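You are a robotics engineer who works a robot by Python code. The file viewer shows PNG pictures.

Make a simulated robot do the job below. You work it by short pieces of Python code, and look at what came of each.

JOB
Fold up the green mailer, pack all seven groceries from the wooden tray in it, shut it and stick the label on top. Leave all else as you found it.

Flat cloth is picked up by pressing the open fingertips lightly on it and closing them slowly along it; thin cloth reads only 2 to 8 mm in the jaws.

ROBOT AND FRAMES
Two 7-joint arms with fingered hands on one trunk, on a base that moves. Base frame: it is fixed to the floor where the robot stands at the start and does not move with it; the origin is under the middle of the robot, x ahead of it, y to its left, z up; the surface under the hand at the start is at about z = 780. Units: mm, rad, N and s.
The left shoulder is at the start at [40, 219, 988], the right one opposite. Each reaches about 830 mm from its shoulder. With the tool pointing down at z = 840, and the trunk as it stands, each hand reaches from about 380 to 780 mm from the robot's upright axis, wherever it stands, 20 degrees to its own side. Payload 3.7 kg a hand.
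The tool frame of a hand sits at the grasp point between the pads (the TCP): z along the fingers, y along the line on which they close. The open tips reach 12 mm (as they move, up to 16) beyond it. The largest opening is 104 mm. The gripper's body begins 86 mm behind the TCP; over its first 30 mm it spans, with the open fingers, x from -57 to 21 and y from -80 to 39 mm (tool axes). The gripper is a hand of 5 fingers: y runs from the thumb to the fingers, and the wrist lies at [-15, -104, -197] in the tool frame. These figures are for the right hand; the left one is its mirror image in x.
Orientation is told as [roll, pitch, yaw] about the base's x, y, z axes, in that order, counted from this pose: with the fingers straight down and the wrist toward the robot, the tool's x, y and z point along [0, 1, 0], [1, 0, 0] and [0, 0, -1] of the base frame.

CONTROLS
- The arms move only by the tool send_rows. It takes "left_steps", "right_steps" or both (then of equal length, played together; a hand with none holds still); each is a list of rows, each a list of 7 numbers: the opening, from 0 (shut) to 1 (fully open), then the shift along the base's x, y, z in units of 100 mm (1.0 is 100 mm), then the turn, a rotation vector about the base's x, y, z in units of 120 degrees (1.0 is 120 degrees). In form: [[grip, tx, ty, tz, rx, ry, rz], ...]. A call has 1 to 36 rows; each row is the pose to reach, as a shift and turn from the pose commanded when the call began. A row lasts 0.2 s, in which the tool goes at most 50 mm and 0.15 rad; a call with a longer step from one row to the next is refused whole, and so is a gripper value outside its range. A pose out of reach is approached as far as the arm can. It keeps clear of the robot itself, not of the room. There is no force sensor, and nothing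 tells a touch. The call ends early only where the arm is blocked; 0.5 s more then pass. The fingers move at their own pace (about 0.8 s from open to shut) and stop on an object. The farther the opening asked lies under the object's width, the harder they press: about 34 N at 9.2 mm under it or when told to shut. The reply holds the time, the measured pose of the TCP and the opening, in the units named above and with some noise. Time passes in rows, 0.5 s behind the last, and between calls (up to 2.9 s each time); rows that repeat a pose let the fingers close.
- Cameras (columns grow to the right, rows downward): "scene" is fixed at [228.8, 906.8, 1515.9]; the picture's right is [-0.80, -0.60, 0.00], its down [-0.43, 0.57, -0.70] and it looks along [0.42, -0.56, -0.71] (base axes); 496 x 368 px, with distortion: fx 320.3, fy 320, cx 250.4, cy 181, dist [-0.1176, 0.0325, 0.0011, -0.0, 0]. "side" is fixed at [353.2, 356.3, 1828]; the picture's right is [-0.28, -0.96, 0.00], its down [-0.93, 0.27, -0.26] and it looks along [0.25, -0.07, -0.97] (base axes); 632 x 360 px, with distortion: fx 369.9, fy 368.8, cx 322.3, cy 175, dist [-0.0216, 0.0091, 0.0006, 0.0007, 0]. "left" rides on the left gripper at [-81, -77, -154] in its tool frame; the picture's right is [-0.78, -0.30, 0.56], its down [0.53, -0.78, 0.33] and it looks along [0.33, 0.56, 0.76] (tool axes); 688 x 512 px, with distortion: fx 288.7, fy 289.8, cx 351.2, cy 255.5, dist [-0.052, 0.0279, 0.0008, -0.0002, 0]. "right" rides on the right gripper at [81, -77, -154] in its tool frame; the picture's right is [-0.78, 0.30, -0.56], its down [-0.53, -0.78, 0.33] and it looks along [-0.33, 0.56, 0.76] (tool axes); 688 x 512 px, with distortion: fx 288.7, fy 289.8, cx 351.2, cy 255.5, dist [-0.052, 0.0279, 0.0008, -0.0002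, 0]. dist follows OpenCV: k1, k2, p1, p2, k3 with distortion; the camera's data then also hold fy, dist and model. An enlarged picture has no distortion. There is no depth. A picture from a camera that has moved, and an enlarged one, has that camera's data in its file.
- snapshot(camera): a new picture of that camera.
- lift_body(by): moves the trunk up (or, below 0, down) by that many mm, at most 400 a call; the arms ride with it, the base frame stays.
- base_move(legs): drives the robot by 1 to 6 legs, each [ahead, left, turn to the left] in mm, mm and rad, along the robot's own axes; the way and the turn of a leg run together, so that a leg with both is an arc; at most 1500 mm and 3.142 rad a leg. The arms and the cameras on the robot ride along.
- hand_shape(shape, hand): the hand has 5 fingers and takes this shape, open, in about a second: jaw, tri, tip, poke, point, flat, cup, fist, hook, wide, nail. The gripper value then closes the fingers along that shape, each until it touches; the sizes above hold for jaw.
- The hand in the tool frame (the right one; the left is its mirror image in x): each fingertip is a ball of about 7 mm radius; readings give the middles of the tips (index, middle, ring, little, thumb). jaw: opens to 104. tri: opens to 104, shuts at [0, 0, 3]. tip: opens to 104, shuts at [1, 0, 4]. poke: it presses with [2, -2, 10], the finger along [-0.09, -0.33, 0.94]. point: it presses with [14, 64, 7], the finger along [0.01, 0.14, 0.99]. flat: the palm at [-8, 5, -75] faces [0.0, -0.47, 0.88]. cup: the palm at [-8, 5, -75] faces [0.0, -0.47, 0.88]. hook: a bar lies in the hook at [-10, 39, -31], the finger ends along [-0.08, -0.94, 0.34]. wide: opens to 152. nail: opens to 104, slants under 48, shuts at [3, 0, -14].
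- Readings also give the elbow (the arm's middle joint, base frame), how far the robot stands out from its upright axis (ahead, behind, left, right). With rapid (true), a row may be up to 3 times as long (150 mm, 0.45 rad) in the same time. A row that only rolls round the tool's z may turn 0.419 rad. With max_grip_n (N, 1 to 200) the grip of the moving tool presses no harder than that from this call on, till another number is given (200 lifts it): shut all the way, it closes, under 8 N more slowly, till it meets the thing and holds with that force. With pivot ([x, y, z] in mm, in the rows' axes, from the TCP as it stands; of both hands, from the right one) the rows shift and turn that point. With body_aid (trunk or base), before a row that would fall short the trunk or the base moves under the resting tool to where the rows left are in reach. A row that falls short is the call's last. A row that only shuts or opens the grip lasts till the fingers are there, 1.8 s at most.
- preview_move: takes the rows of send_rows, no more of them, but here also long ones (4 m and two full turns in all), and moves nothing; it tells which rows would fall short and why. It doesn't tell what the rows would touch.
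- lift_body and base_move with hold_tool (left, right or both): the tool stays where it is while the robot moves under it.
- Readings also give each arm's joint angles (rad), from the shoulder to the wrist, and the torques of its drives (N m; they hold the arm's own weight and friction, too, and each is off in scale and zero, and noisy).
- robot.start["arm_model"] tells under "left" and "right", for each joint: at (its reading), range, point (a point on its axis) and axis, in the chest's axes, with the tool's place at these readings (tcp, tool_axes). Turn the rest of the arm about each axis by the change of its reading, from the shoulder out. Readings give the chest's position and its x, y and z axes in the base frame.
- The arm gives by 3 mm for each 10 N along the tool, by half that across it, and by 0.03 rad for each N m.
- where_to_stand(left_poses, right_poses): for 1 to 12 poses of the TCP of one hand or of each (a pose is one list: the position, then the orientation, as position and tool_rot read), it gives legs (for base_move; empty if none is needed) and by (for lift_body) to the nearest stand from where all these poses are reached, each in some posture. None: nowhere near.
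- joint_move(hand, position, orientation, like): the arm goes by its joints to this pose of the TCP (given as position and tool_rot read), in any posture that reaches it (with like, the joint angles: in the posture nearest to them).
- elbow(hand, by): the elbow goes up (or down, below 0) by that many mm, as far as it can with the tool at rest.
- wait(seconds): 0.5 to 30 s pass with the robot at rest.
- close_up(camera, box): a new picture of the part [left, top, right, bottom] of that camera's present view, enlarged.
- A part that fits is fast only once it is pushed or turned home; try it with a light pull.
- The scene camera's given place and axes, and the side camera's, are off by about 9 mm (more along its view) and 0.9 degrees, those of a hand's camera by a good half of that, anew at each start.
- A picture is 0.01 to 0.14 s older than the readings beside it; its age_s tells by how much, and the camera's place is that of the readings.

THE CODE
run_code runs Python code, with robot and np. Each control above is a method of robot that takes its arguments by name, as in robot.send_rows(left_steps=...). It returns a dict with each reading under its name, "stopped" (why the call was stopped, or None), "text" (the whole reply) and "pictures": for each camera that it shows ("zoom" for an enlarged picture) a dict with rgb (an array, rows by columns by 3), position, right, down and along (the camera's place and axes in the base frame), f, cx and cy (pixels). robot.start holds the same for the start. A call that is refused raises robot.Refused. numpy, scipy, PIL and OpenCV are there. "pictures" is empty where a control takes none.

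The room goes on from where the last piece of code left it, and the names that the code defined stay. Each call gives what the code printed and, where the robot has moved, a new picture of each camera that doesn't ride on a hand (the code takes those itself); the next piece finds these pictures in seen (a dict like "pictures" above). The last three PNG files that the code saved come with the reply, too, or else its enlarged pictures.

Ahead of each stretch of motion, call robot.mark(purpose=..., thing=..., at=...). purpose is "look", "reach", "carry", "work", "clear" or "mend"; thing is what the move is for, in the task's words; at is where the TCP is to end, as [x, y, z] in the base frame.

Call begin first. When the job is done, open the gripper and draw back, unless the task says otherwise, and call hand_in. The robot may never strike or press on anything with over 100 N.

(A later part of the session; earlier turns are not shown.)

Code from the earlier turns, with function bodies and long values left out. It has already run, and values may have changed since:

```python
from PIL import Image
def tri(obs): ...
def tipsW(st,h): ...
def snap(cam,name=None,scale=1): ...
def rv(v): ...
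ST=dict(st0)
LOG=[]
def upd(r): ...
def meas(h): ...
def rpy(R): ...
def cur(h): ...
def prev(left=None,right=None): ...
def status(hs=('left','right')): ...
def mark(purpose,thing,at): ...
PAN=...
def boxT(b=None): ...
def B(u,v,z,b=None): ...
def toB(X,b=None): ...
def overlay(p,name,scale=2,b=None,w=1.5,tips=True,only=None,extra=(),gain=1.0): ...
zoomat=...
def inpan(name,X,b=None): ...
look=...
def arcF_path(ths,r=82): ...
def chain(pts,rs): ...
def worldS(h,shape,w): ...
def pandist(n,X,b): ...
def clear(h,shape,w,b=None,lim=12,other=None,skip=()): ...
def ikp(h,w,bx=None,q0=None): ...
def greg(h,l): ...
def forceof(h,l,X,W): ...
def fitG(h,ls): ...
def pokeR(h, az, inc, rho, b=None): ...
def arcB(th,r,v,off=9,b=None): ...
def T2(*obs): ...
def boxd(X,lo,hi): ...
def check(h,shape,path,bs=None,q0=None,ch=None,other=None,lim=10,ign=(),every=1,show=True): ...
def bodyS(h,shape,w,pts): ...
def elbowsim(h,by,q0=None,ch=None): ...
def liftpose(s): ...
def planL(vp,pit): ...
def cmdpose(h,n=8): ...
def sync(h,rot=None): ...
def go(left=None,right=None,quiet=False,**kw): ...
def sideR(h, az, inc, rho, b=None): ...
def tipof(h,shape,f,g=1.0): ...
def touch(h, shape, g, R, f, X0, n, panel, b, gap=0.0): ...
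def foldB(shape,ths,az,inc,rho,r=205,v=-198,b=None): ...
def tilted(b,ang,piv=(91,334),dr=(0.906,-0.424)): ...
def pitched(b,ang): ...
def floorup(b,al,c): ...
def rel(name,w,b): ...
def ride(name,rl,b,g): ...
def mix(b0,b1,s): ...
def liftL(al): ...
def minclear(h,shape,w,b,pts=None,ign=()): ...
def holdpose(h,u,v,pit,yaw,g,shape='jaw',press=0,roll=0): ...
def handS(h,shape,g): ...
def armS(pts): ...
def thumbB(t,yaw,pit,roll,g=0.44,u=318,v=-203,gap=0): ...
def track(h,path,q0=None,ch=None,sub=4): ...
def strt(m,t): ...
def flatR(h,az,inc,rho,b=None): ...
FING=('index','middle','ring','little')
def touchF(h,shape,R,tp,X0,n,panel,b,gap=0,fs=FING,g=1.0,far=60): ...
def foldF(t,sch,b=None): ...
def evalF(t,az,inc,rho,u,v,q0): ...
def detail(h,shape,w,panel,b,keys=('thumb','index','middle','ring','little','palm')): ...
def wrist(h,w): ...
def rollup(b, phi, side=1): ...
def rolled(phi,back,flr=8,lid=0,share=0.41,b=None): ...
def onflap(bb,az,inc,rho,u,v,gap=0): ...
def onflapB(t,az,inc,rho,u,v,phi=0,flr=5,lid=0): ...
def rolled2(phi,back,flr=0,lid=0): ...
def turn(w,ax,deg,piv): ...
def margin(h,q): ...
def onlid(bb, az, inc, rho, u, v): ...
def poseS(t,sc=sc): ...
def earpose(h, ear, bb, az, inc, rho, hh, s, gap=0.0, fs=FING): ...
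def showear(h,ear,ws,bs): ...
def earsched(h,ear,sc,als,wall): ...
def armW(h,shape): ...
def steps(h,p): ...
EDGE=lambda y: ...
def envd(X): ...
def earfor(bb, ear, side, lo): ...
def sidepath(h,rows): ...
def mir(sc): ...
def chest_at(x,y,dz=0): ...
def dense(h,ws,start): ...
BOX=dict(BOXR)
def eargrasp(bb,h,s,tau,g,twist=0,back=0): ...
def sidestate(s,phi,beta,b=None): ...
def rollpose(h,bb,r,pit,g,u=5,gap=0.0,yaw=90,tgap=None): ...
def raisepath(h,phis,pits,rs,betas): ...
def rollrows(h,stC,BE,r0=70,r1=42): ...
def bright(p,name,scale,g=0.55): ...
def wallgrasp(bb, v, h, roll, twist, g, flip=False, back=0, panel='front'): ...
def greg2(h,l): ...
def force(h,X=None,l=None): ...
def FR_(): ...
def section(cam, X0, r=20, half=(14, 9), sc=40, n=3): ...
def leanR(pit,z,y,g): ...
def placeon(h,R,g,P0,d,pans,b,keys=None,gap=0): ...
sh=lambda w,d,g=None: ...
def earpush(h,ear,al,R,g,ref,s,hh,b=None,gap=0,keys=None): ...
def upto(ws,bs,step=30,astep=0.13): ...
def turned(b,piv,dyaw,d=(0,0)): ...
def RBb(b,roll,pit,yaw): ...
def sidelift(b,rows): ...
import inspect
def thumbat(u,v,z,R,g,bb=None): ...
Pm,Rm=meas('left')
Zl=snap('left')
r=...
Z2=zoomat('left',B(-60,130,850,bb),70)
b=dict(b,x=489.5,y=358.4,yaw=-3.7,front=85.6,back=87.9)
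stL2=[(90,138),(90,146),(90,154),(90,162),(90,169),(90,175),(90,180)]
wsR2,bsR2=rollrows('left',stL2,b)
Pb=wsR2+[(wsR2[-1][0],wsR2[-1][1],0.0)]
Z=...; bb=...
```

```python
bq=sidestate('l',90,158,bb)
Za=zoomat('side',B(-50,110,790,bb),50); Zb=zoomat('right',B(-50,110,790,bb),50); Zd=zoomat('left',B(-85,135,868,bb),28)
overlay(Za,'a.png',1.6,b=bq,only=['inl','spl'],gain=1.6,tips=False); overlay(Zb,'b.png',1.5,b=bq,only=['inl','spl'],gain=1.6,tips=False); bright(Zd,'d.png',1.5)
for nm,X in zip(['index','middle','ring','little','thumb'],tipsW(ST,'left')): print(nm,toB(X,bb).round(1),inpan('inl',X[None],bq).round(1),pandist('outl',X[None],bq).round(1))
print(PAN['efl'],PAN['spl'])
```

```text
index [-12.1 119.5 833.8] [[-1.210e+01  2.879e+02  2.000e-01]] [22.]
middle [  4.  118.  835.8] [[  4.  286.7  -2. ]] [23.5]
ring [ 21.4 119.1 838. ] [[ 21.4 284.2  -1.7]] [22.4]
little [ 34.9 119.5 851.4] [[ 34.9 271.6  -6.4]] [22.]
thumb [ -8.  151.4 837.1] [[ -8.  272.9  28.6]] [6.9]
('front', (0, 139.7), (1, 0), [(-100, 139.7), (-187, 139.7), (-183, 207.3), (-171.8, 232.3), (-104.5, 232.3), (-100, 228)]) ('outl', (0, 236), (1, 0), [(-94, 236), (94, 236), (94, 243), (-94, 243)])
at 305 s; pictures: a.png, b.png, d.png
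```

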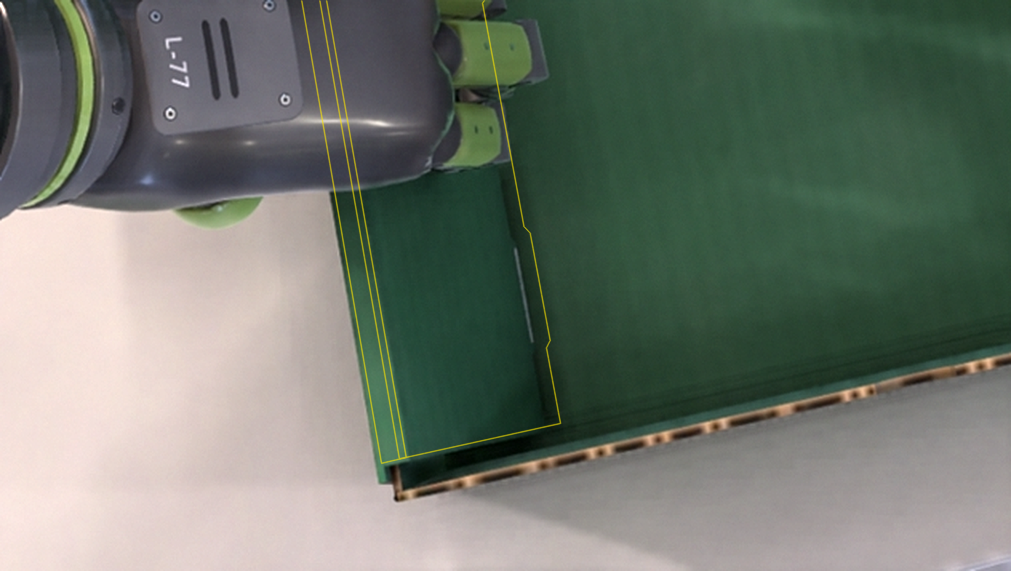

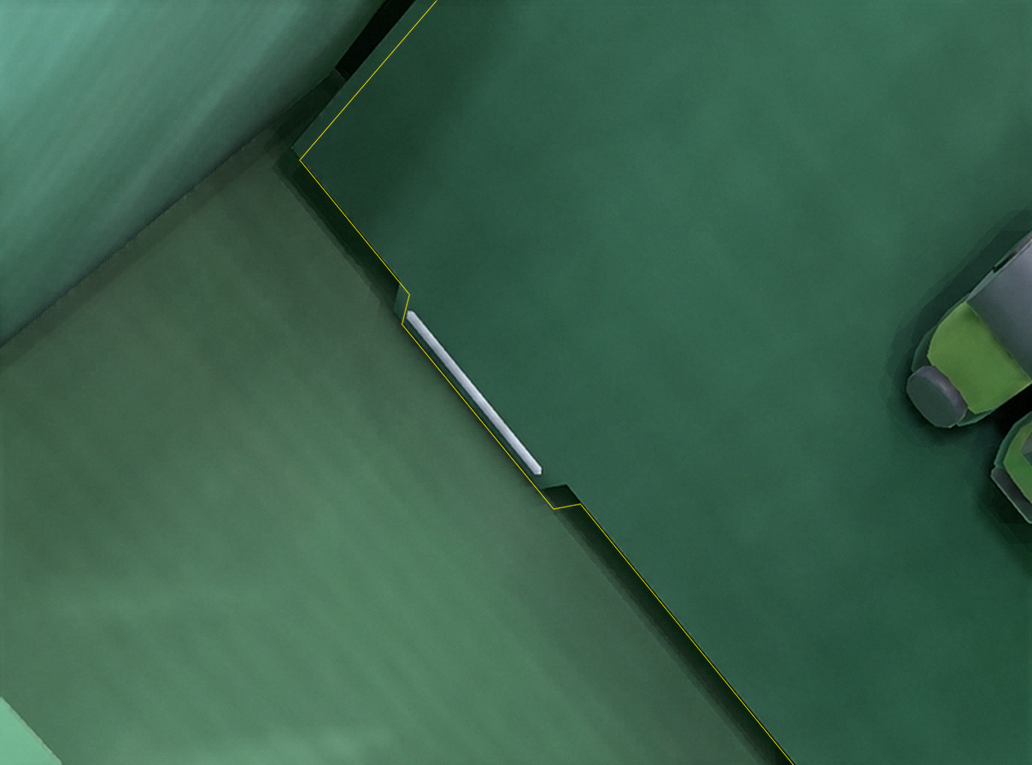

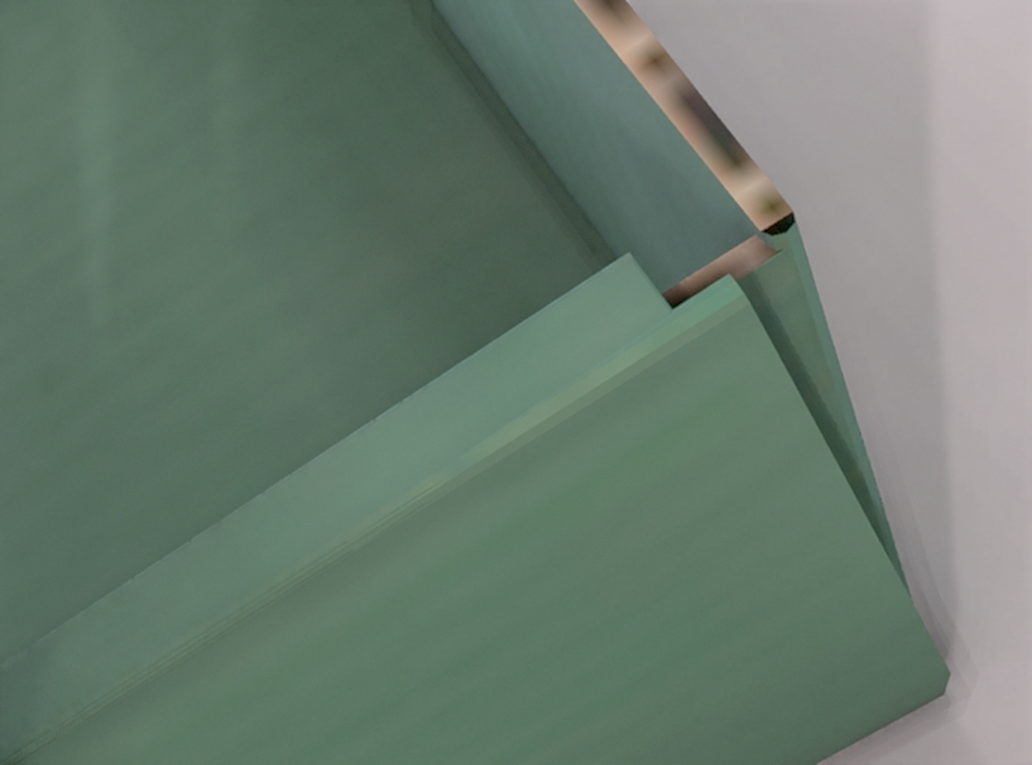

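```python
print(len(LOG),[k for k in LOG[-1].keys()][:40])
for i,l in enumerate(LOG):
    try:
        if 150<l['time']<278:
            print(i,round(l['time'],1),'R',np.round(l['right_position'],1),np.degrees(l['right_tool_rot']).round(0),l['right_grip_width'],force('right',l=l),'| L',np.round(l['left_position'],0))
    except Exception as e: print(i,e); break
```

```text
111 ['stopped', 'text', 'time', 'left_position', 'left_tool_rot', 'left_grip_width', 'left_shape', 'left_fingertips', 'left_joint angles', 'left_joint torques', 'left_elbow', 'right_position', 'right_tool_rot', 'right_grip_width', 'right_shape', 'right_fingertips', 'right_joint angles', 'right_joint torques', 'right_elbow', "left joints allow a turn about the tool's z of", 'trunk travel left (down, up)', 'robot x, y, heading', 'stands out', 'chest position', 'chest axes']
50 151.7 R [402.2 281.9 794.2] [-0. -1. 61.] 82.2 [  2.    1.4 -27.9] | L [467. 524. 818.]
51 155.6 R [402.2 281.3 794.8] [-0. -1. 61.] 83.3 [  0.7   2.4 -27.7] | L [247. 601. 840.]
52 158.0 R [402.3 281.5 794.8] [-0. -1. 61.] 83.2 [  0.7   2.9 -27.6] | L [276. 675. 956.]
53 158.9 R [402.3 281.5 794.8] [-0. -1. 61.] 83.2 [  0.6   2.5 -27.8] | L [276. 675. 956.]
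54 162.0 R [402.7 281.6 794.7] [-0. -1. 61.] 82.7 [  1.5   2.3 -28.4] | L [524. 494. 865.]
55 164.5 R [402.7 281.5 794.7] [-0. -1. 62.] 82.8 [  1.6   2.5 -29. ] | L [524. 493. 864.]
56 167.1 R [402.6 281.4 794.7] [-0. -1. 62.] 82.8 [  1.5   2.1 -28.1] | L [473. 430. 866.]
57 167.8 R [402.4 281.2 794.8] [-0. -1. 62.] 83.1 [  0.4   1.  -27.4] | L [475. 428. 863.]
58 173.7 R [387.9 145.3 945.4] [  0. -22.  88.] 26.1 [0.6 0.7 0. ] | L [474. 428. 862.]
59 175.6 R [387.6 146.3 945.3] [ -0. -22.  88.] 25.8 [-0.2  0.5 -0.2] | L [441. 426. 840.]
60 177.1 R [398.6 196.3 915.1] [  0. -18.  89.] 60.8 [ 0.5  3.7 -3.4] | L [442. 426. 840.]
61 180.5 R [398.3 197.2 914.8] [  0. -18.  89.] 57.5 [-0.   0.8 -2.9] | L [348. 432. 906.]
62 183.2 R [397.9 197.  914.4] [  0. -18.  89.] 57.6 [-0.2  0.5 -1.9] | L [275. 387. 841.]
63 187.0 R [399.4 197.  914. ] [  0. -18.  89.] 57.2 [-0.7  0.6 -1.6] | L [309. 386. 851.]
64 188.5 R [401.  208.7 887.5] [ -0. -15.  91.] 58.9 [-0.2  1.2 -6.2] | L [307. 386. 850.]
65 189.6 R [403.1 212.4 880.7] [ -0. -10.  92.] 53.8 [  4.4   0.1 -31.3] | L [307. 386. 849.]
66 190.4 R [401.7 215.9 881. ] [ -0. -10.  92.] 54.2 [  4.8   6.  -30.5] | L [307. 386. 849.]
67 192.7 R [402.1 216.7 881.6] [ -0. -10.  92.] 54.2 [  3.2   7.  -30.9] | L [307. 387. 853.]
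68 195.7 R [402.2 217.5 880.7] [-0. -9. 92.] 54.0 [  2.8   7.3 -27.8] | L [440. 506. 915.]
69 198.7 R [402.2 217.4 880.3] [-0. -9. 92.] 54.0 [  2.6   6.5 -27.1] | L [449. 491. 854.]
70 201.1 R [401.5 220.3 874.6] [ 0. -8. 92.] 52.7 [ 0.6 -1.2 -1.5] | L [435. 493. 841.]
71 202.0 R [401.8 215.  857.2] [ 0. -4. 91.] 43.4 [-0.1  3.3 -3.8] | L [436. 493. 841.]
72 203.3 R [400.2 206.9 845.9] [-0. -2. 91.] 34.1 [ -0.3  -3.  -12.2] | L [437. 495. 842.]
73 204.3 R [400.5 208.1 844.8] [-0. -2. 91.] 31.1 [  2.4   8.  -21.9] | L [435. 492. 841.]
74 205.9 R [401.1 209.3 843.5] [-0. -1. 91.] 28.9 [  3.    7.4 -20.7] | L [433. 494. 843.]
75 212.3 R [402.1 207.9 841.6] [-0. -1. 91.] 28.5 [  1.8   5.4 -16.9] | L [305. 388. 849.]
76 214.0 R [401.2 208.3 845.9] [ 0. -1. 91.] 35.2 [-0.7 -1.9 -1.5] | L [313. 390. 851.]
77 215.3 R [405.4 211.1 831.2] [-0. -1. 90.] 22.4 [-3.8  9.9 -7.8] | L [311. 392. 848.]
78 216.3 R [406.6 208.6 826.2] [-1. -0. 92.] 21.7 [  2.8   4.5 -25.7] | L [311. 392. 848.]
79 218.3 R [406.5 209.9 825.4] [-1. -0. 92.] 20.9 [  2.2  12.  -31.4] | L [310. 393. 853.]
80 223.2 R [407.7 211.6 821.6] [-0. -0. 92.] 15.7 [  1.    7.3 -24.7] | L [442. 511. 850.]
81 224.3 R [407.3 211.8 821.6] [-1. -0. 92.] 15.6 [ -2.8   4.4 -21.5] | L [438. 509. 844.]
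82 226.1 R [404.6 222.8 823.4] [ 0.  0. 92.] 22.8 [ 0.1  0.7 -1.2] | L [434. 511. 830.]
83 227.5 R [406.5 216.6 819.6] [-0. -0. 92.] 13.0 [  0.    5.6 -17.1] | L [434. 510. 831.]
84 228.8 R [405.5 216.2 797.6] [-1. -0. 92.] 14.6 [ -1.5   0.6 -25. ] | L [433. 512. 831.]
85 229.7 R [405.7 217.6 795.6] [-2. -0. 92.] 14.2 [  0.9  -1.  -47.4] | L [432. 512. 832.]
86 230.5 R [409.1 217.6 796.4] [-2.  0. 92.] 13.0 [ 2.2  0.1 -8. ] | L [437. 510. 832.]
87 232.5 R [409.4 219.4 795.3] [-3. -0. 92.] 19.0 [  0.7  -5.1 -40.3] | L [436. 512. 833.]
88 234.0 R [409.9 222.  795.7] [-3. -6. 92.] 18.4 [  2.6  -5.2 -37.4] | L [436. 512. 833.]
89 235.7 R [407.8 215.9 797.5] [-2. -1. 92.] 12.0 [  0.9  -2.  -17.8] | L [437. 511. 832.]
90 240.1 R [408.  215.7 797.3] [-2. -1. 93.] 11.5 [  1.7  -2.9 -18.5] | L [279. 266. 864.]
91 242.0 R [408.  215.7 797.2] [-2. -1. 92.] 11.5 [  0.8  -2.8 -18.2] | L [301. 268. 864.]
92 245.7 R [408.1 215.4 797. ] [-2. -1. 92.] 11.5 [  1.6  -3.  -18.1] | L [346. 216. 886.]
93 250.1 R [409.4 214.4 794.3] [-2. -1. 92.] 11.3 [ -0.   -0.3 -18.9] | L [343. 214. 880.]
94 263.0 R [409.7 214.8 793.8] [-2. -0. 92.] 11.3 [  2.1   1.  -21.3] | L [231. 544. 853.]
95 266.5 R [409.4 215.1 794.5] [-2. -0. 93.] 11.2 [  2.5  -0.4 -20.9] | L [311. 438. 855.]
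96 269.8 R [410.2 215.  793.4] [-2. -0. 92.] 10.9 [  1.8  -0.4 -21.5] | L [455. 572. 837.]
97 270.4 R [410.1 215.7 793.2] [-2. -1. 92.] 10.1 [  3.3  -2.4 -36.6] | L [454. 571. 839.]
98 273.1 R [409.3 215.8 792.8] [-2. -1. 92.] 9.6 [  3.1  -1.7 -36.8] | L [479. 457. 828.]
99 277.0 R [409.7 216.8 794.7] [-2. -1. 96.] 8.3 [  1.6   0.2 -30.2] | L [258. 743. 790.]
at 305 s; pictures: none, as the robot has not moved
```

```python
A1=tri([(Za,(515/1.6,248/1.6)),(Zb,(539/1.5,471/1.5))]) if 'pairs' in inspect.getsource(tri) or True else None
A2=tri([(Za,(532/1.6,342/1.6)),(Zb,(411/1.5,314/1.5))])
print(A1,A2)
for A in (A1,A2):
    X=A[0] if isinstance(A,tuple) else A; print(toB(X,bb).round(1))
BOX.update({k:bb[k] for k in('x','y','yaw')})
im1=section('left',B(-51,-134.5,783.5,bb),n=1); im2=section('scene',B(-51,-134.5,783.5,bb),n=2); im3=section('left',B(51,-134.5,783.5,bb),n=1)
Image.fromarray(np.vstack([im1,im2,im3])).save('a.png')
```

```text
(array([457.49835509, 468.60754906, 787.21759928]), array([0.5, 0.5])) (array([430.3396683 , 470.35970575, 787.20739582]), array([0.2, 0.2]))
[-39.5 107.4 787.2]
[-66.7 107.4 787.2]
left elev 31.6
scene elev 47.8
left elev 31.6
at 305 s; pictures: a.png
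```

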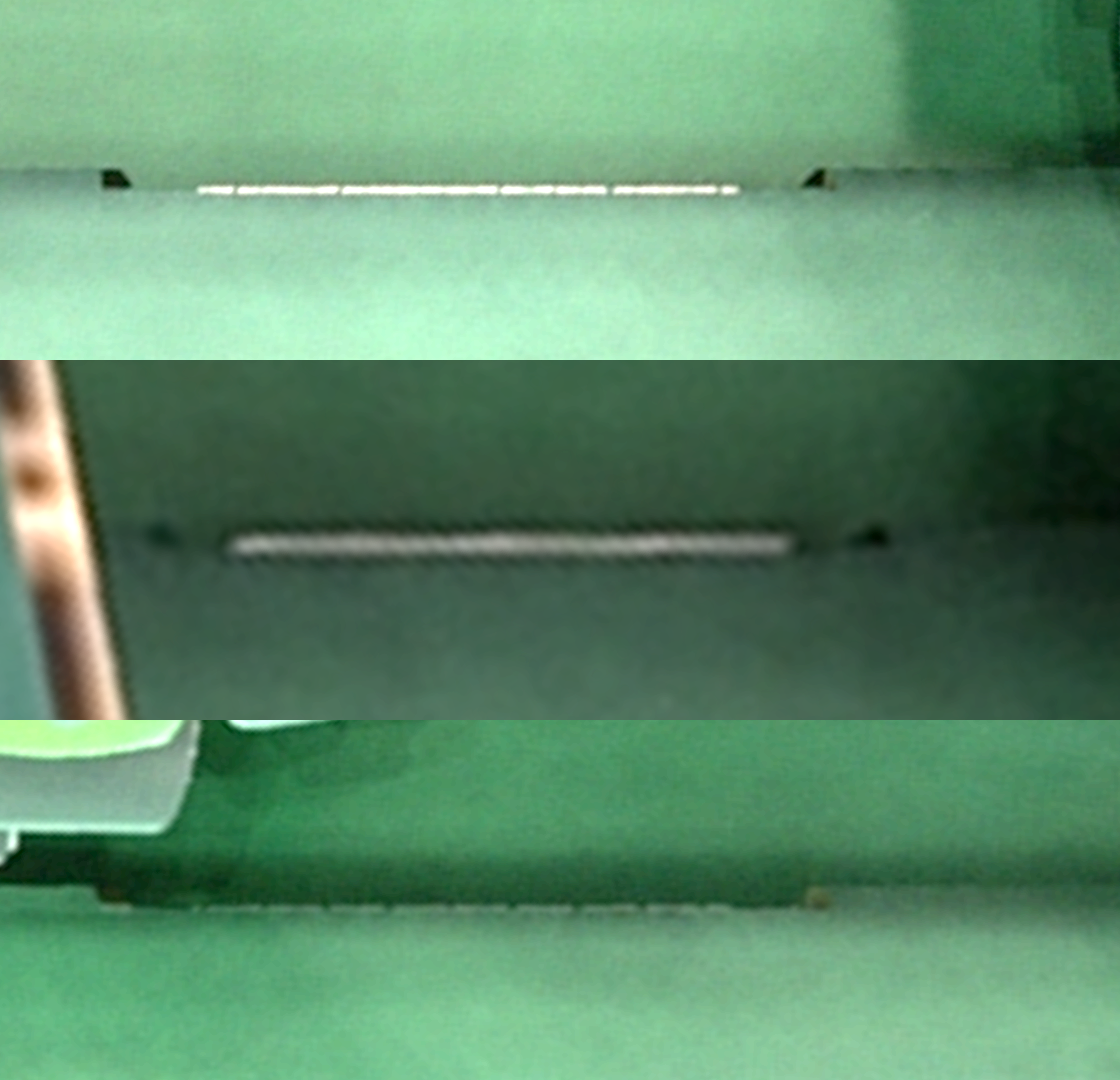

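```python
upd(robot.wait(seconds=0.5)); status(); print(force('left'))
for nm,X in zip(['index','middle','ring','little','thumb'],tipsW(ST,'left')): print(nm,toB(X,bb).round(1))
Za=zoomat('side',B(-50,110,790,bb),50); Zb=zoomat('right',B(-50,110,790,bb),50)
bright(Za,'a.png',1.6); bright(Zb,'b.png',1.5)
```

```text
left meas [492.5 498.4 838.6] meas-cmd [-0.   0.2  2.4] rot err [-0.002 -0.004 -0.003] w 23.2 q [ 1.34  0.74 -1.43  1.32  2.01 -1.22 -1.19] elbow [256.8, 743.9, 1057.1]
right meas [475.8 220.4 794.2] meas-cmd [ 1.4 -1.4  6.2] rot err [-0.007  0.     0.017] w 6.4 q [ 1.23  0.62 -1.4   1.38  1.86 -1.13 -1.12] elbow [269.3, -60.2, 1020.8]
[-0.  -0.9 -2.9]
index [-12.3 120.  833.9]
middle [  3.9 119.2 836.3]
ring [ 20.7 120.5 837.5]
little [ 35.3 119.5 851.5]
thumb [ -7.4 150.7 836. ]
at 305 s; pictures: scene, side, a.png, b.png
```

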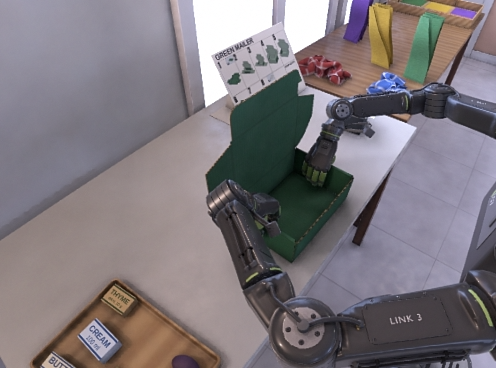

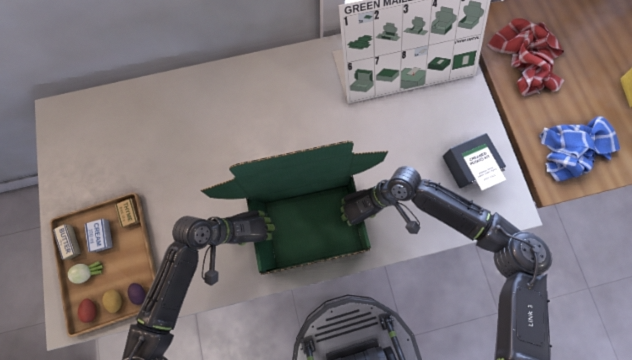

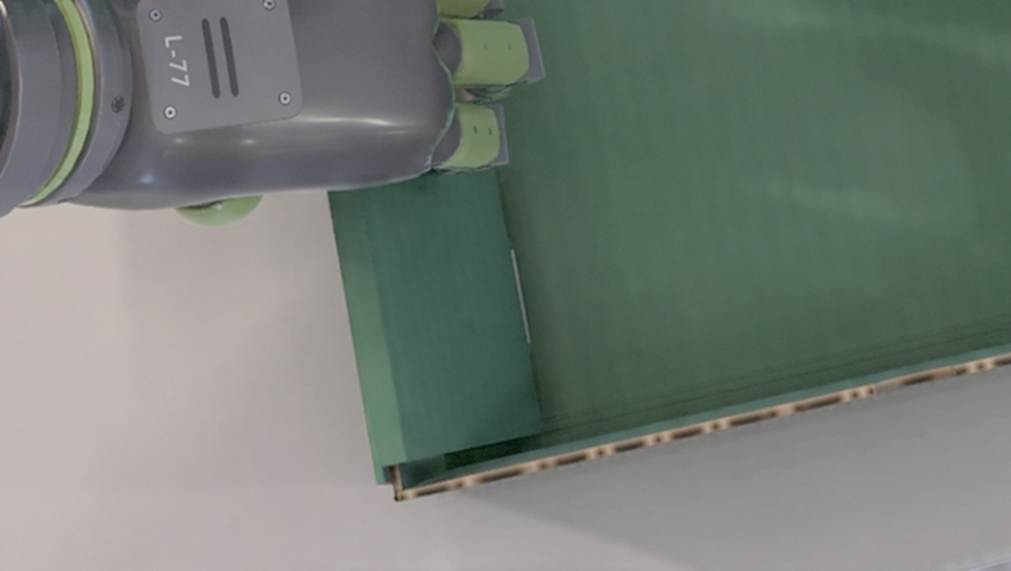

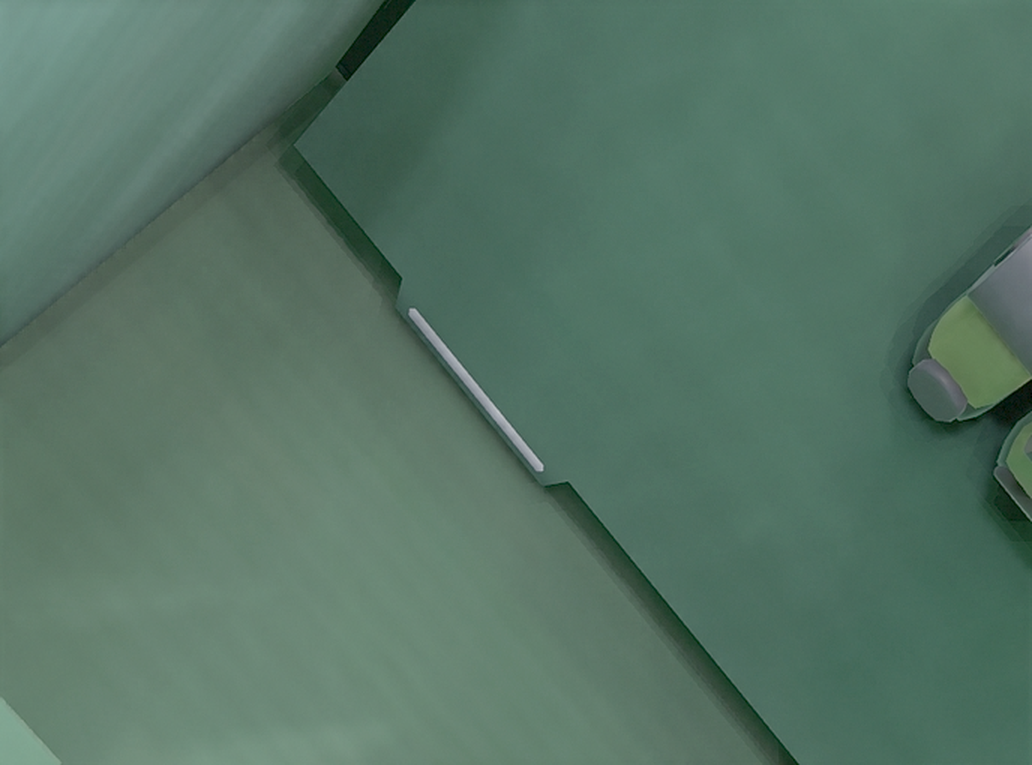

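```python
b=dict(bb); BOX.update({k:b[k] for k in('x','y','yaw','front','back')})
Lw=cur('left'); Pm=meas('left')[0]
pivL=B(0,144.3,836,b); ax=boxT(b)[1][:,0]
def rock(w,deg,piv,dz=0,g=None):
    Rr=rv(ax*np.radians(deg)); return (piv+Rr@(w[0]-piv)+np.array([0,0,dz]),Rr@w[1],w[2] if g is None else g)
w0=(np.array([Lw[0][0],Lw[0][1],Pm[2]-0.5]),Lw[1],0.0)
for d in(-16,12):
    w=rock(w0,d,pivL); print(d,w[0].round(1),np.degrees(rpy(w[1])).round(1))
    S=worldS('left','jaw',(w[0],w[1],0.1)); bq=sidestate('l',90,180,b)
    print({k:float(min((pandist(p,S[k][:-5,:3],bq)-S[k][:-5,3]).min() for p in('outl','inl','spl')).round(1)) for k in S if len(S[k])>6})
pr_=[rock(w0,d,pivL) for d in(-3,-7,-11,-14,-16)]
if prev(left=pr_):
    mark('work','left inner wall of the green mailer',pr_[-1][0])
    go(left=pr_); print(force('left'),force('right'))
    for nm,X in zip(['index','middle','ring','little','thumb'],tipsW(ST,'left')): print(nm,toB(X,b).round(1))
    Za=zoomat('side',B(-50,120,800,b),60); Zb=zoomat('right',B(0,130,800,b),90)
    bright(Za,'a.png',1.6); bright(Zb,'b.png',1.5)
```

```text
-16 [492.6 499.  839.5] [  0.1 -16.  -93.7]
{'index': 0.9, 'middle': 8.6, 'ring': 4.4, 'little': 3.1, 'thumb': 9.7, 'palm': 36.5, 'wrist': 91.0, 'cam': 154.2}
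12 [492.5 497.9 837. ] [ -0.   12.  -93.7]
{'index': 9.9, 'middle': 16.2, 'ring': 14.6, 'little': 19.1, 'thumb': -3.4, 'palm': 38.3, 'wrist': 81.3, 'cam': 144.0}
every row is in reach
left meas [491.7 499.2 839.4] meas-cmd [-0.9  0.2 -0.1] rot err [ 0.007 -0.006 -0.001] w 21.0 q [ 1.22  0.79 -1.32  1.23  2.25 -1.23 -1.42] elbow [241.2, 754.7, 1031.1]
[-2.  -5.9  1.2] [  1.8   5.1 -11.6]
index [-12.6 121.8 840.5]
middle [  3.9 120.3 841.6]
ring [ 20.3 122.2 844.9]
little [ 34.5 124.2 856. ]
thumb [ -7.3 150.5 835.2]
at 306 s; pictures: scene, side, a.png, b.png
```

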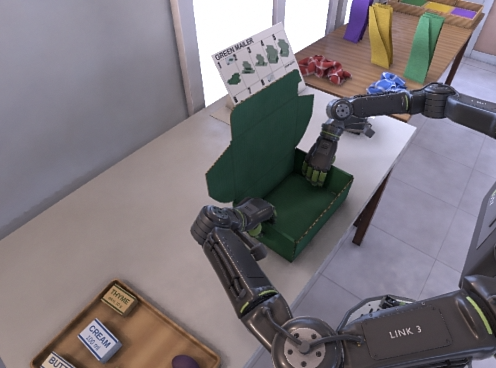

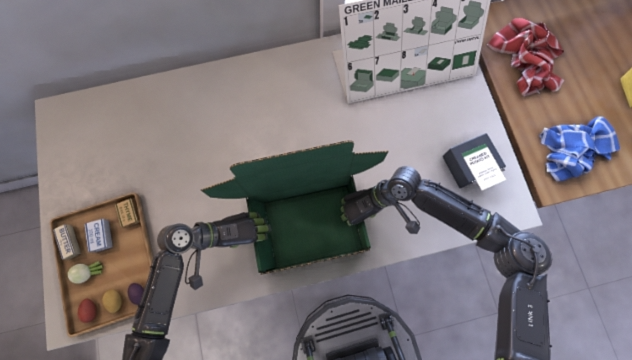

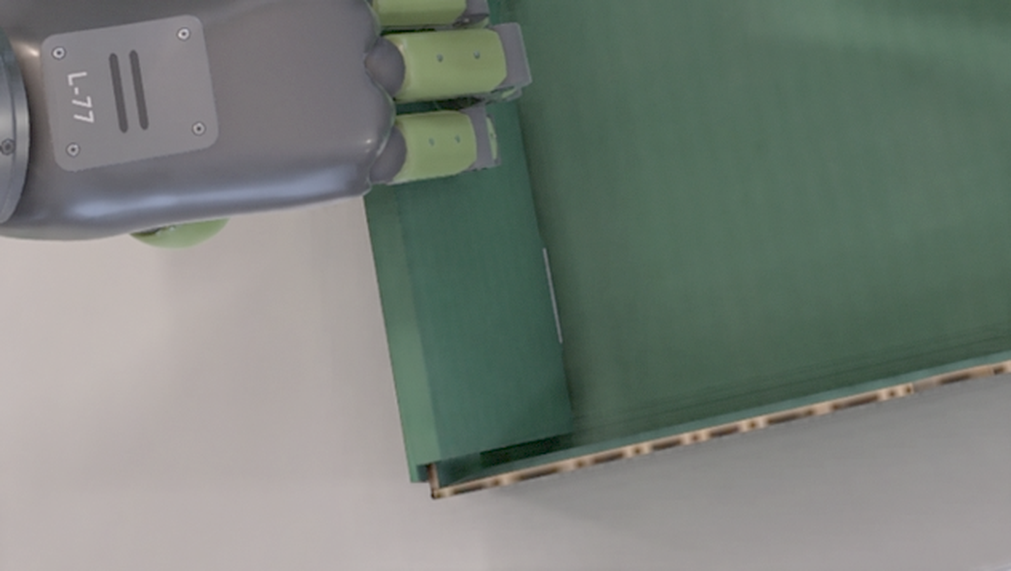

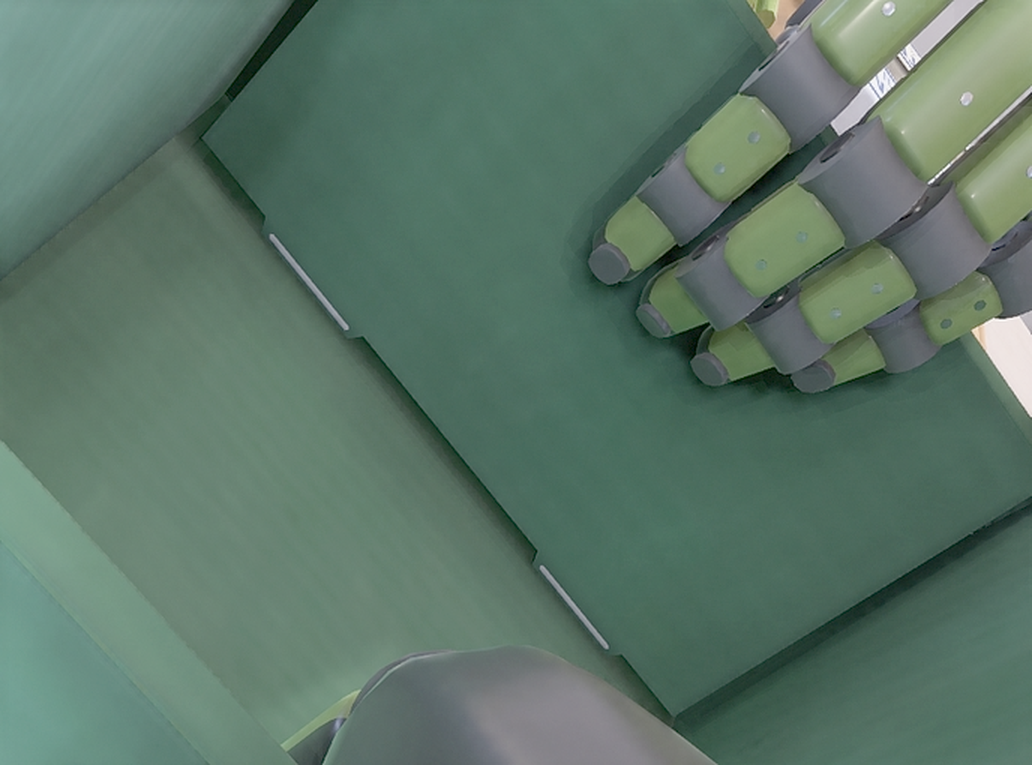

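```python
bb=look(b,['x','y','yaw','outl','front','back'],rng=(6,3,1.5),panels=['floor','front','back','lid','tuck','fll','flr','outl','outr'])
X=B(-95,138,872,bb)
Zd=zoomat('left',X,16); Ze=zoomat('side',X,16); Zf=zoomat('scene',X,16); Zg=zoomat('right',X,16)
ims=[]
for Z,s in((Zd,1.0),(Ze,688/632),(Zf,688/496),(Zg,1.0)):
    bright(Z,'t.png',s); im=np.array(Image.open('t.png').convert('RGB')); c=np.zeros((512,688,3),np.uint8); c[:min(512,im.shape[0]),:min(688,im.shape[1])]=im[:512,:688]; ims.append(c)
Image.fromarray(np.vstack([np.hstack(ims[:2]),np.hstack(ims[2:])])).save('c.png')
print(toB(Zd['position'],bb).round(0),toB(Zf['position'],bb).round(0),toB(Zg['position'],bb).round(0))
```

```text
424 pts, med res 0.54 {'x': 490.9, 'y': 358.4, 'yaw': -3.7, 'outl': 88.5, 'front': 84.1, 'back': 87.9}
[-95. 250. 971.] [-297.  521. 1507.] [ -70. -234.  951.]
at 306 s; pictures: b.png, t.png, c.png
```

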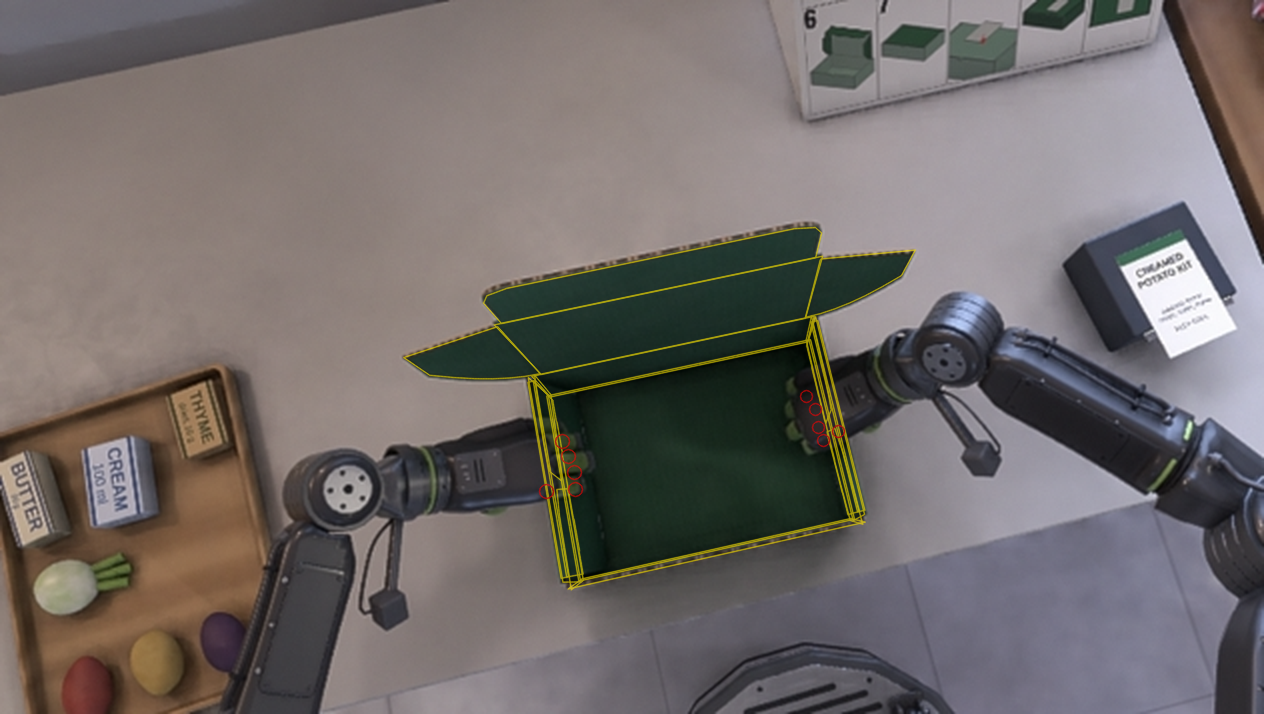

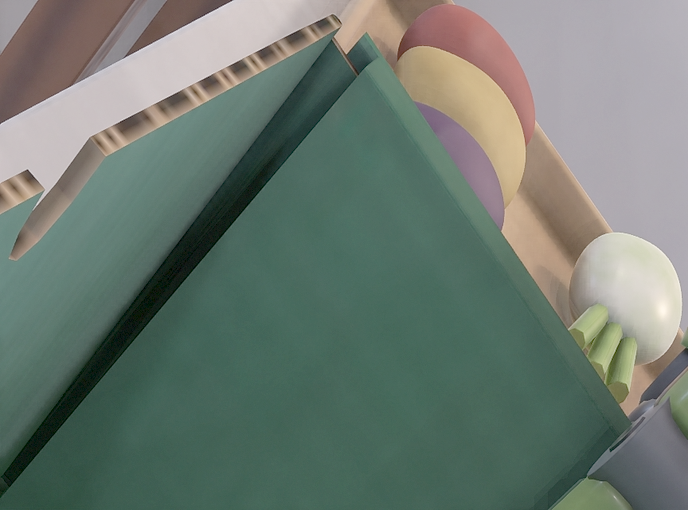

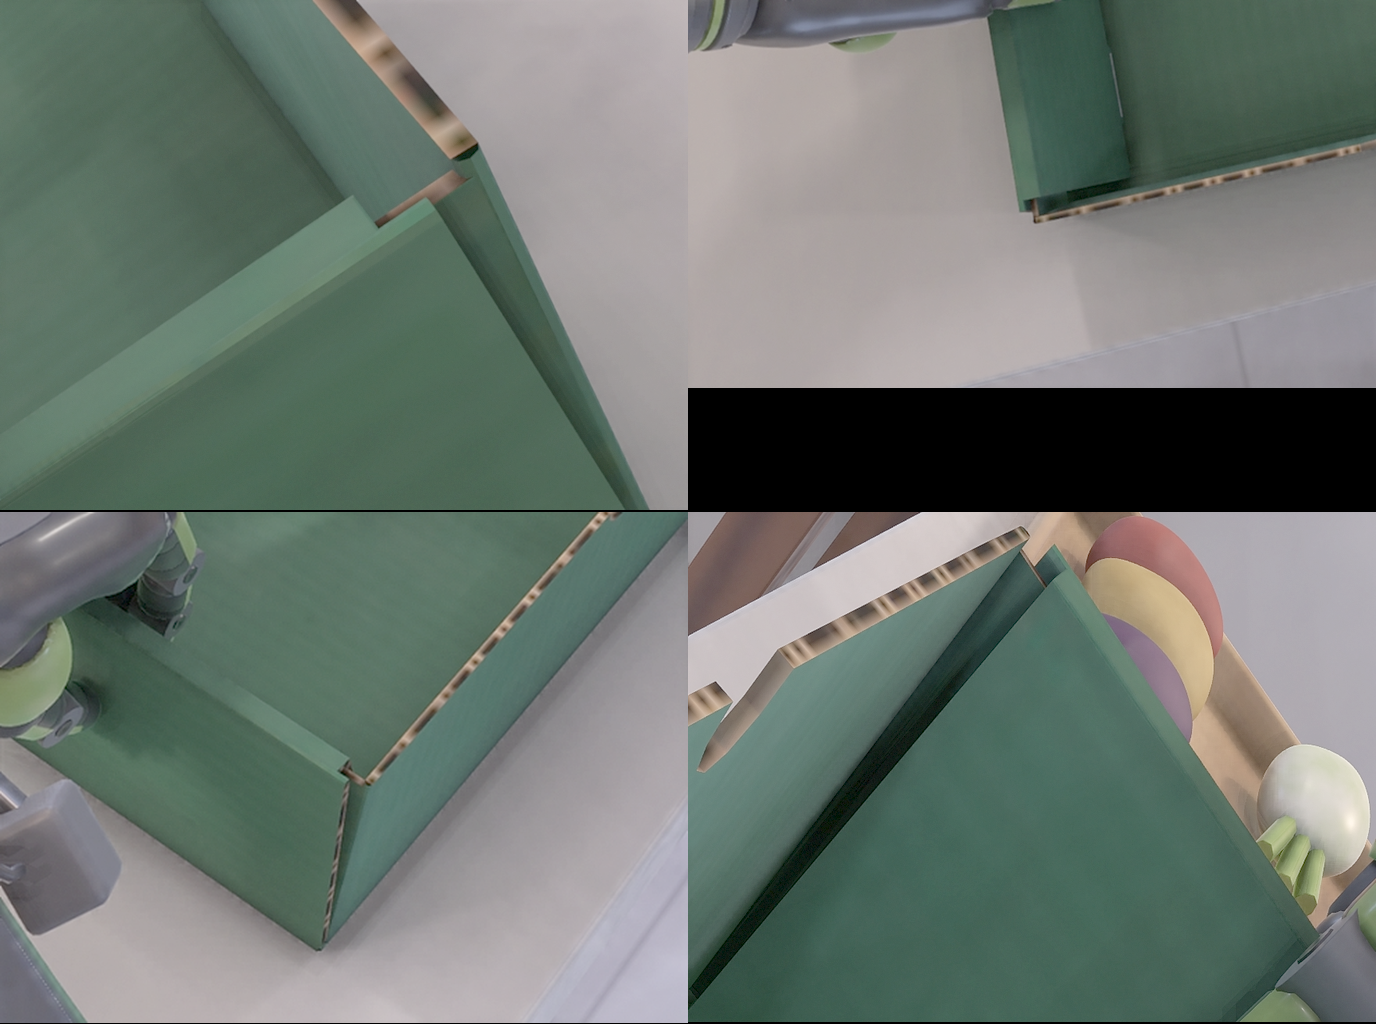

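```python
b=dict(bb,outl=90); BOX.update({k:b[k] for k in('x','y','yaw','front','back')})
def deepL(z,pit,g,u=-6,vth=151.6):
    R=RBb(b,0,pit,-90); t=tipof('left','jaw','thumb',g); P=B(u,vth,z,b)-R@t; return (P,R,g)
for z,pit,g,be in[(836,-12,0.3,155),(820,-5,0.33,158),(805,0,0.35,159),(804,2,0.35,159),(804,-2,0.27,166),(804,-6,0.2,172),(804,-10,0.13,178),(804,-12,0.1,180),(804,0,0.1,180),(804,5,0.1,180),(797,0,0.1,180)]:
    w=deepL(z,pit,g); S=worldS('left','jaw',w); bq=sidestate('l',90,be,b)
    print(z,pit,g,be,toB(w[0],b).round(1),{k:(float(min((pandist(p,S[k][:-4,:3],bq)-S[k][:-4,3]).min() for p in('outl','inl','spl')).round(1)),float(min((pandist(p,S[k][-1:,:3],bq)-S[k][-1:,3]).min() for p in('outl','inl','spl')).round(1))) for k in ['index','middle','ring','thumb','palm']})
```

```text
836 -12 0.3 155 [ -6.  129.4 843.5] {'index': (12.7, 4.9), 'middle': (17.3, 5.2), 'ring': (15.2, 7.0), 'thumb': (5.7, -0.5), 'palm': (40.0, 70.3)}
820 -5 0.33 158 [ -6.  127.1 824.8] {'index': (11.2, 2.6), 'middle': (15.5, 2.8), 'ring': (13.7, 4.9), 'thumb': (0.5, -0.5), 'palm': (24.9, 52.4)}
805 0 0.35 159 [ -6.  125.7 807.6] {'index': (8.3, -1.2), 'middle': (12.2, -1.0), 'ring': (10.7, 1.3), 'thumb': (-9.0, -0.5), 'palm': (11.5, 35.5)}
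804 2 0.35 159 [ -6.  125.7 805.7] {'index': (7.9, -2.3), 'middle': (11.4, -2.1), 'ring': (10.1, 0.4), 'thumb': (-11.4, -0.5), 'palm': (11.1, 33.4)}
804 -2 0.27 166 [ -6.  129.9 807.5] {'index': (8.6, 0.6), 'middle': (12.9, 0.8), 'ring': (10.9, 2.6), 'thumb': (-4.1, -0.5), 'palm': (9.1, 38.2)}
804 -6 0.2 172 [ -6.  133.8 808.7] {'index': (7.3, 1.6), 'middle': (12.2, 1.8), 'ring': (9.6, 2.9), 'thumb': (3.5, -0.5), 'palm': (7.7, 43.8)}
804 -10 0.13 178 [ -6.  137.7 809.4] {'index': (4.2, 1.6), 'middle': (10.3, 1.7), 'ring': (7.1, 2.2), 'thumb': (7.1, -0.5), 'palm': (6.6, 50.1)}
804 -12 0.1 180 [ -6.  139.4 809.6] {'index': (1.8, 0.8), 'middle': (8.6, 0.9), 'ring': (5.3, 1.0), 'thumb': (8.2, -0.5), 'palm': (6.6, 53.4)}
804 0 0.1 180 [ -6.  138.5 806.9] {'index': (6.1, 1.1), 'middle': (11.8, 1.2), 'ring': (9.4, 2.2), 'thumb': (-0.1, -0.5), 'palm': (7.4, 41.6)}
804 5 0.1 180 [ -6.  138.3 805.7] {'index': (7.1, 0.9), 'middle': (12.6, 1.0), 'ring': (10.7, 2.4), 'thumb': (-6.1, -0.5), 'palm': (8.5, 37.8)}
797 0 0.1 180 [ -6.  138.5 799.9] {'index': (6.1, 1.1), 'middle': (11.8, 1.2), 'ring': (9.4, 2.2), 'thumb': (-1.3, -0.5), 'palm': (0.8, 36.1)}
at 306 s; pictures: none, as the robot has not moved
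```

```python
P=[deepL(834,-14,0.30),deepL(827,-9,0.31),deepL(820,-4,0.31),deepL(817,-3,0.30),deepL(817,-4,0.24),deepL(817,-6,0.17),deepL(817,-8,0.11),deepL(817,-9,0.10)]
P=P[:-1]+[(P[-1][0],P[-1][1],0.0)]*2
print(steps('left',P))
if prev(left=P):
    mark('work','left inner wall of the green mailer',P[-1][0])
    go(left=P,max_grip_n=200); print(force('left'),force('right'))
    for nm,X in zip(['index','middle','ring','little','thumb'],tipsW(ST,'left')): print(nm,toB(X,b).round(1))
    Za=zoomat('side',B(-50,120,800,b),60); Zb=zoomat('right',B(0,130,800,b),90)
    bright(Za,'a.png',1.6); bright(Zb,'b.png',1.5)
```

```text
steps [11, 9, 9, 3, 3, 4, 3, 1, 0] [0.03, 0.09, 0.09, 0.02, 0.02, 0.03, 0.03, 0.02, 0.0]
None
every row is in reach
left meas [493.4 499.6 822.5] meas-cmd [-0.4  2.   0.6] rot err [ 0.003 -0.004 -0.   ] w 21.7 q [ 1.24  0.76 -1.36  1.25  2.13 -1.2  -1.34] elbow [245.4, 749.5, 1035.4]
[ -4.5 -10.3  -0.6] [  1.6   5.6 -10.9]
index [-12.5 125.2 821.3]
middle [  4.1 123.6 823.9]
ring [ 20.2 124.3 826. ]
little [ 36.  124.2 837.5]
thumb [ -6.9 152.4 821.1]
at 309 s; pictures: scene, side, a.png, b.png
```

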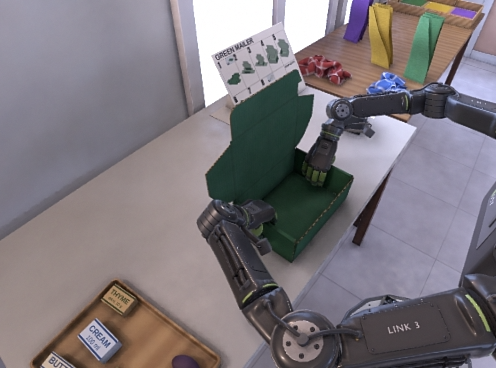

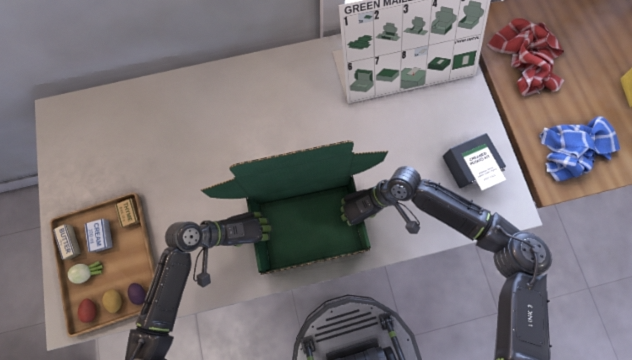

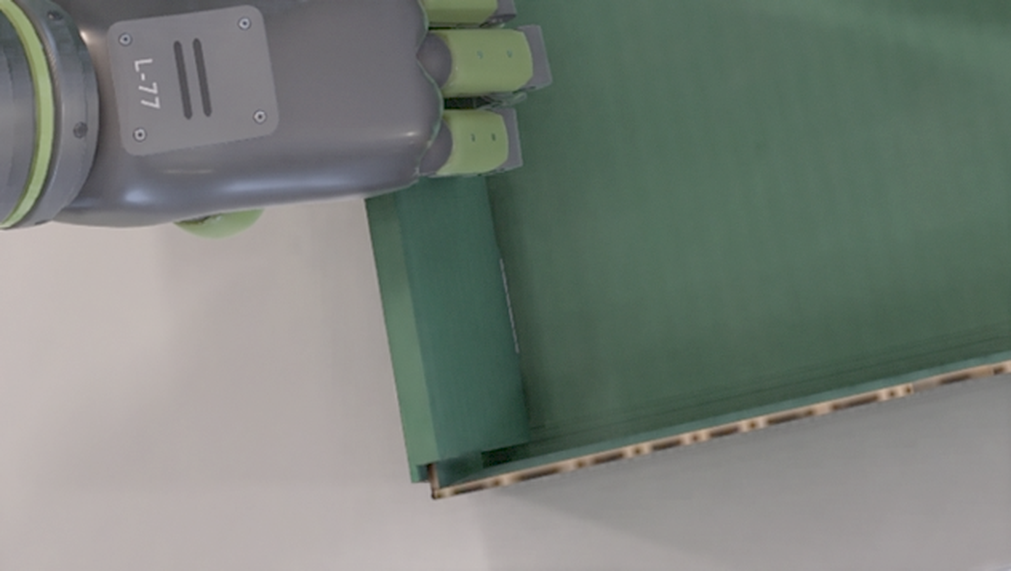

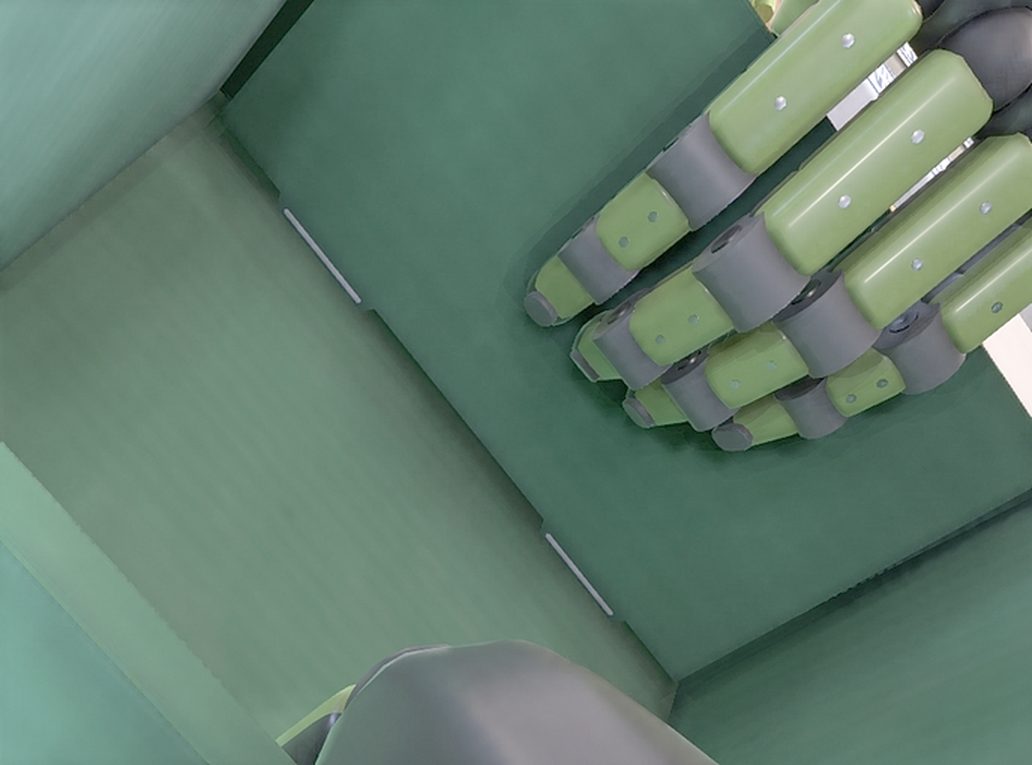

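```python
for nm,(s1,r1,s2,r2) in {'rocked':((544,249),(346,328),(561,343),(272,236)),'now':((501,259),(358,301),(517,353),(286,210))}.items():
    for s,r in((s1,r1),(s2,r2)):
        X,e=T2((Za,s,1.6),(Zb,r,1.5)); print(nm,toB(X,b).round(1),e)
# reference: floor corner and right tab stripe
Zb2=zoomat('right',B(-50,118,784,b),22); bright(Zb2,'a.png',1.6)
im1=section('right',B(-51,118,783.5,b),n=2); im2=section('right',B(51,118,783.5,b),n=2)
Image.fromarray(np.vstack([im1,im2])).save('b.png')
Zd=zoomat('left',B(-93,139,873,b),12); bright(Zd,'c.png',1.5)
print(toB(Zd['position'],b))
```

```text
rocked [-39.4 110.5 787.4] [0.1 0.1]
rocked [-66.5 110.5 787.4] [0.5 0.5]
now [-40.3 123.3 787.7] [0.7 0.7]
now [-67.4 123.5 787.8] [0.3 0.3]
right elev 154.5
right elev 154.5
[-91.81792777 234.40602075 966.5702964 ]
at 309 s; pictures: a.png, b.png, c.png
```

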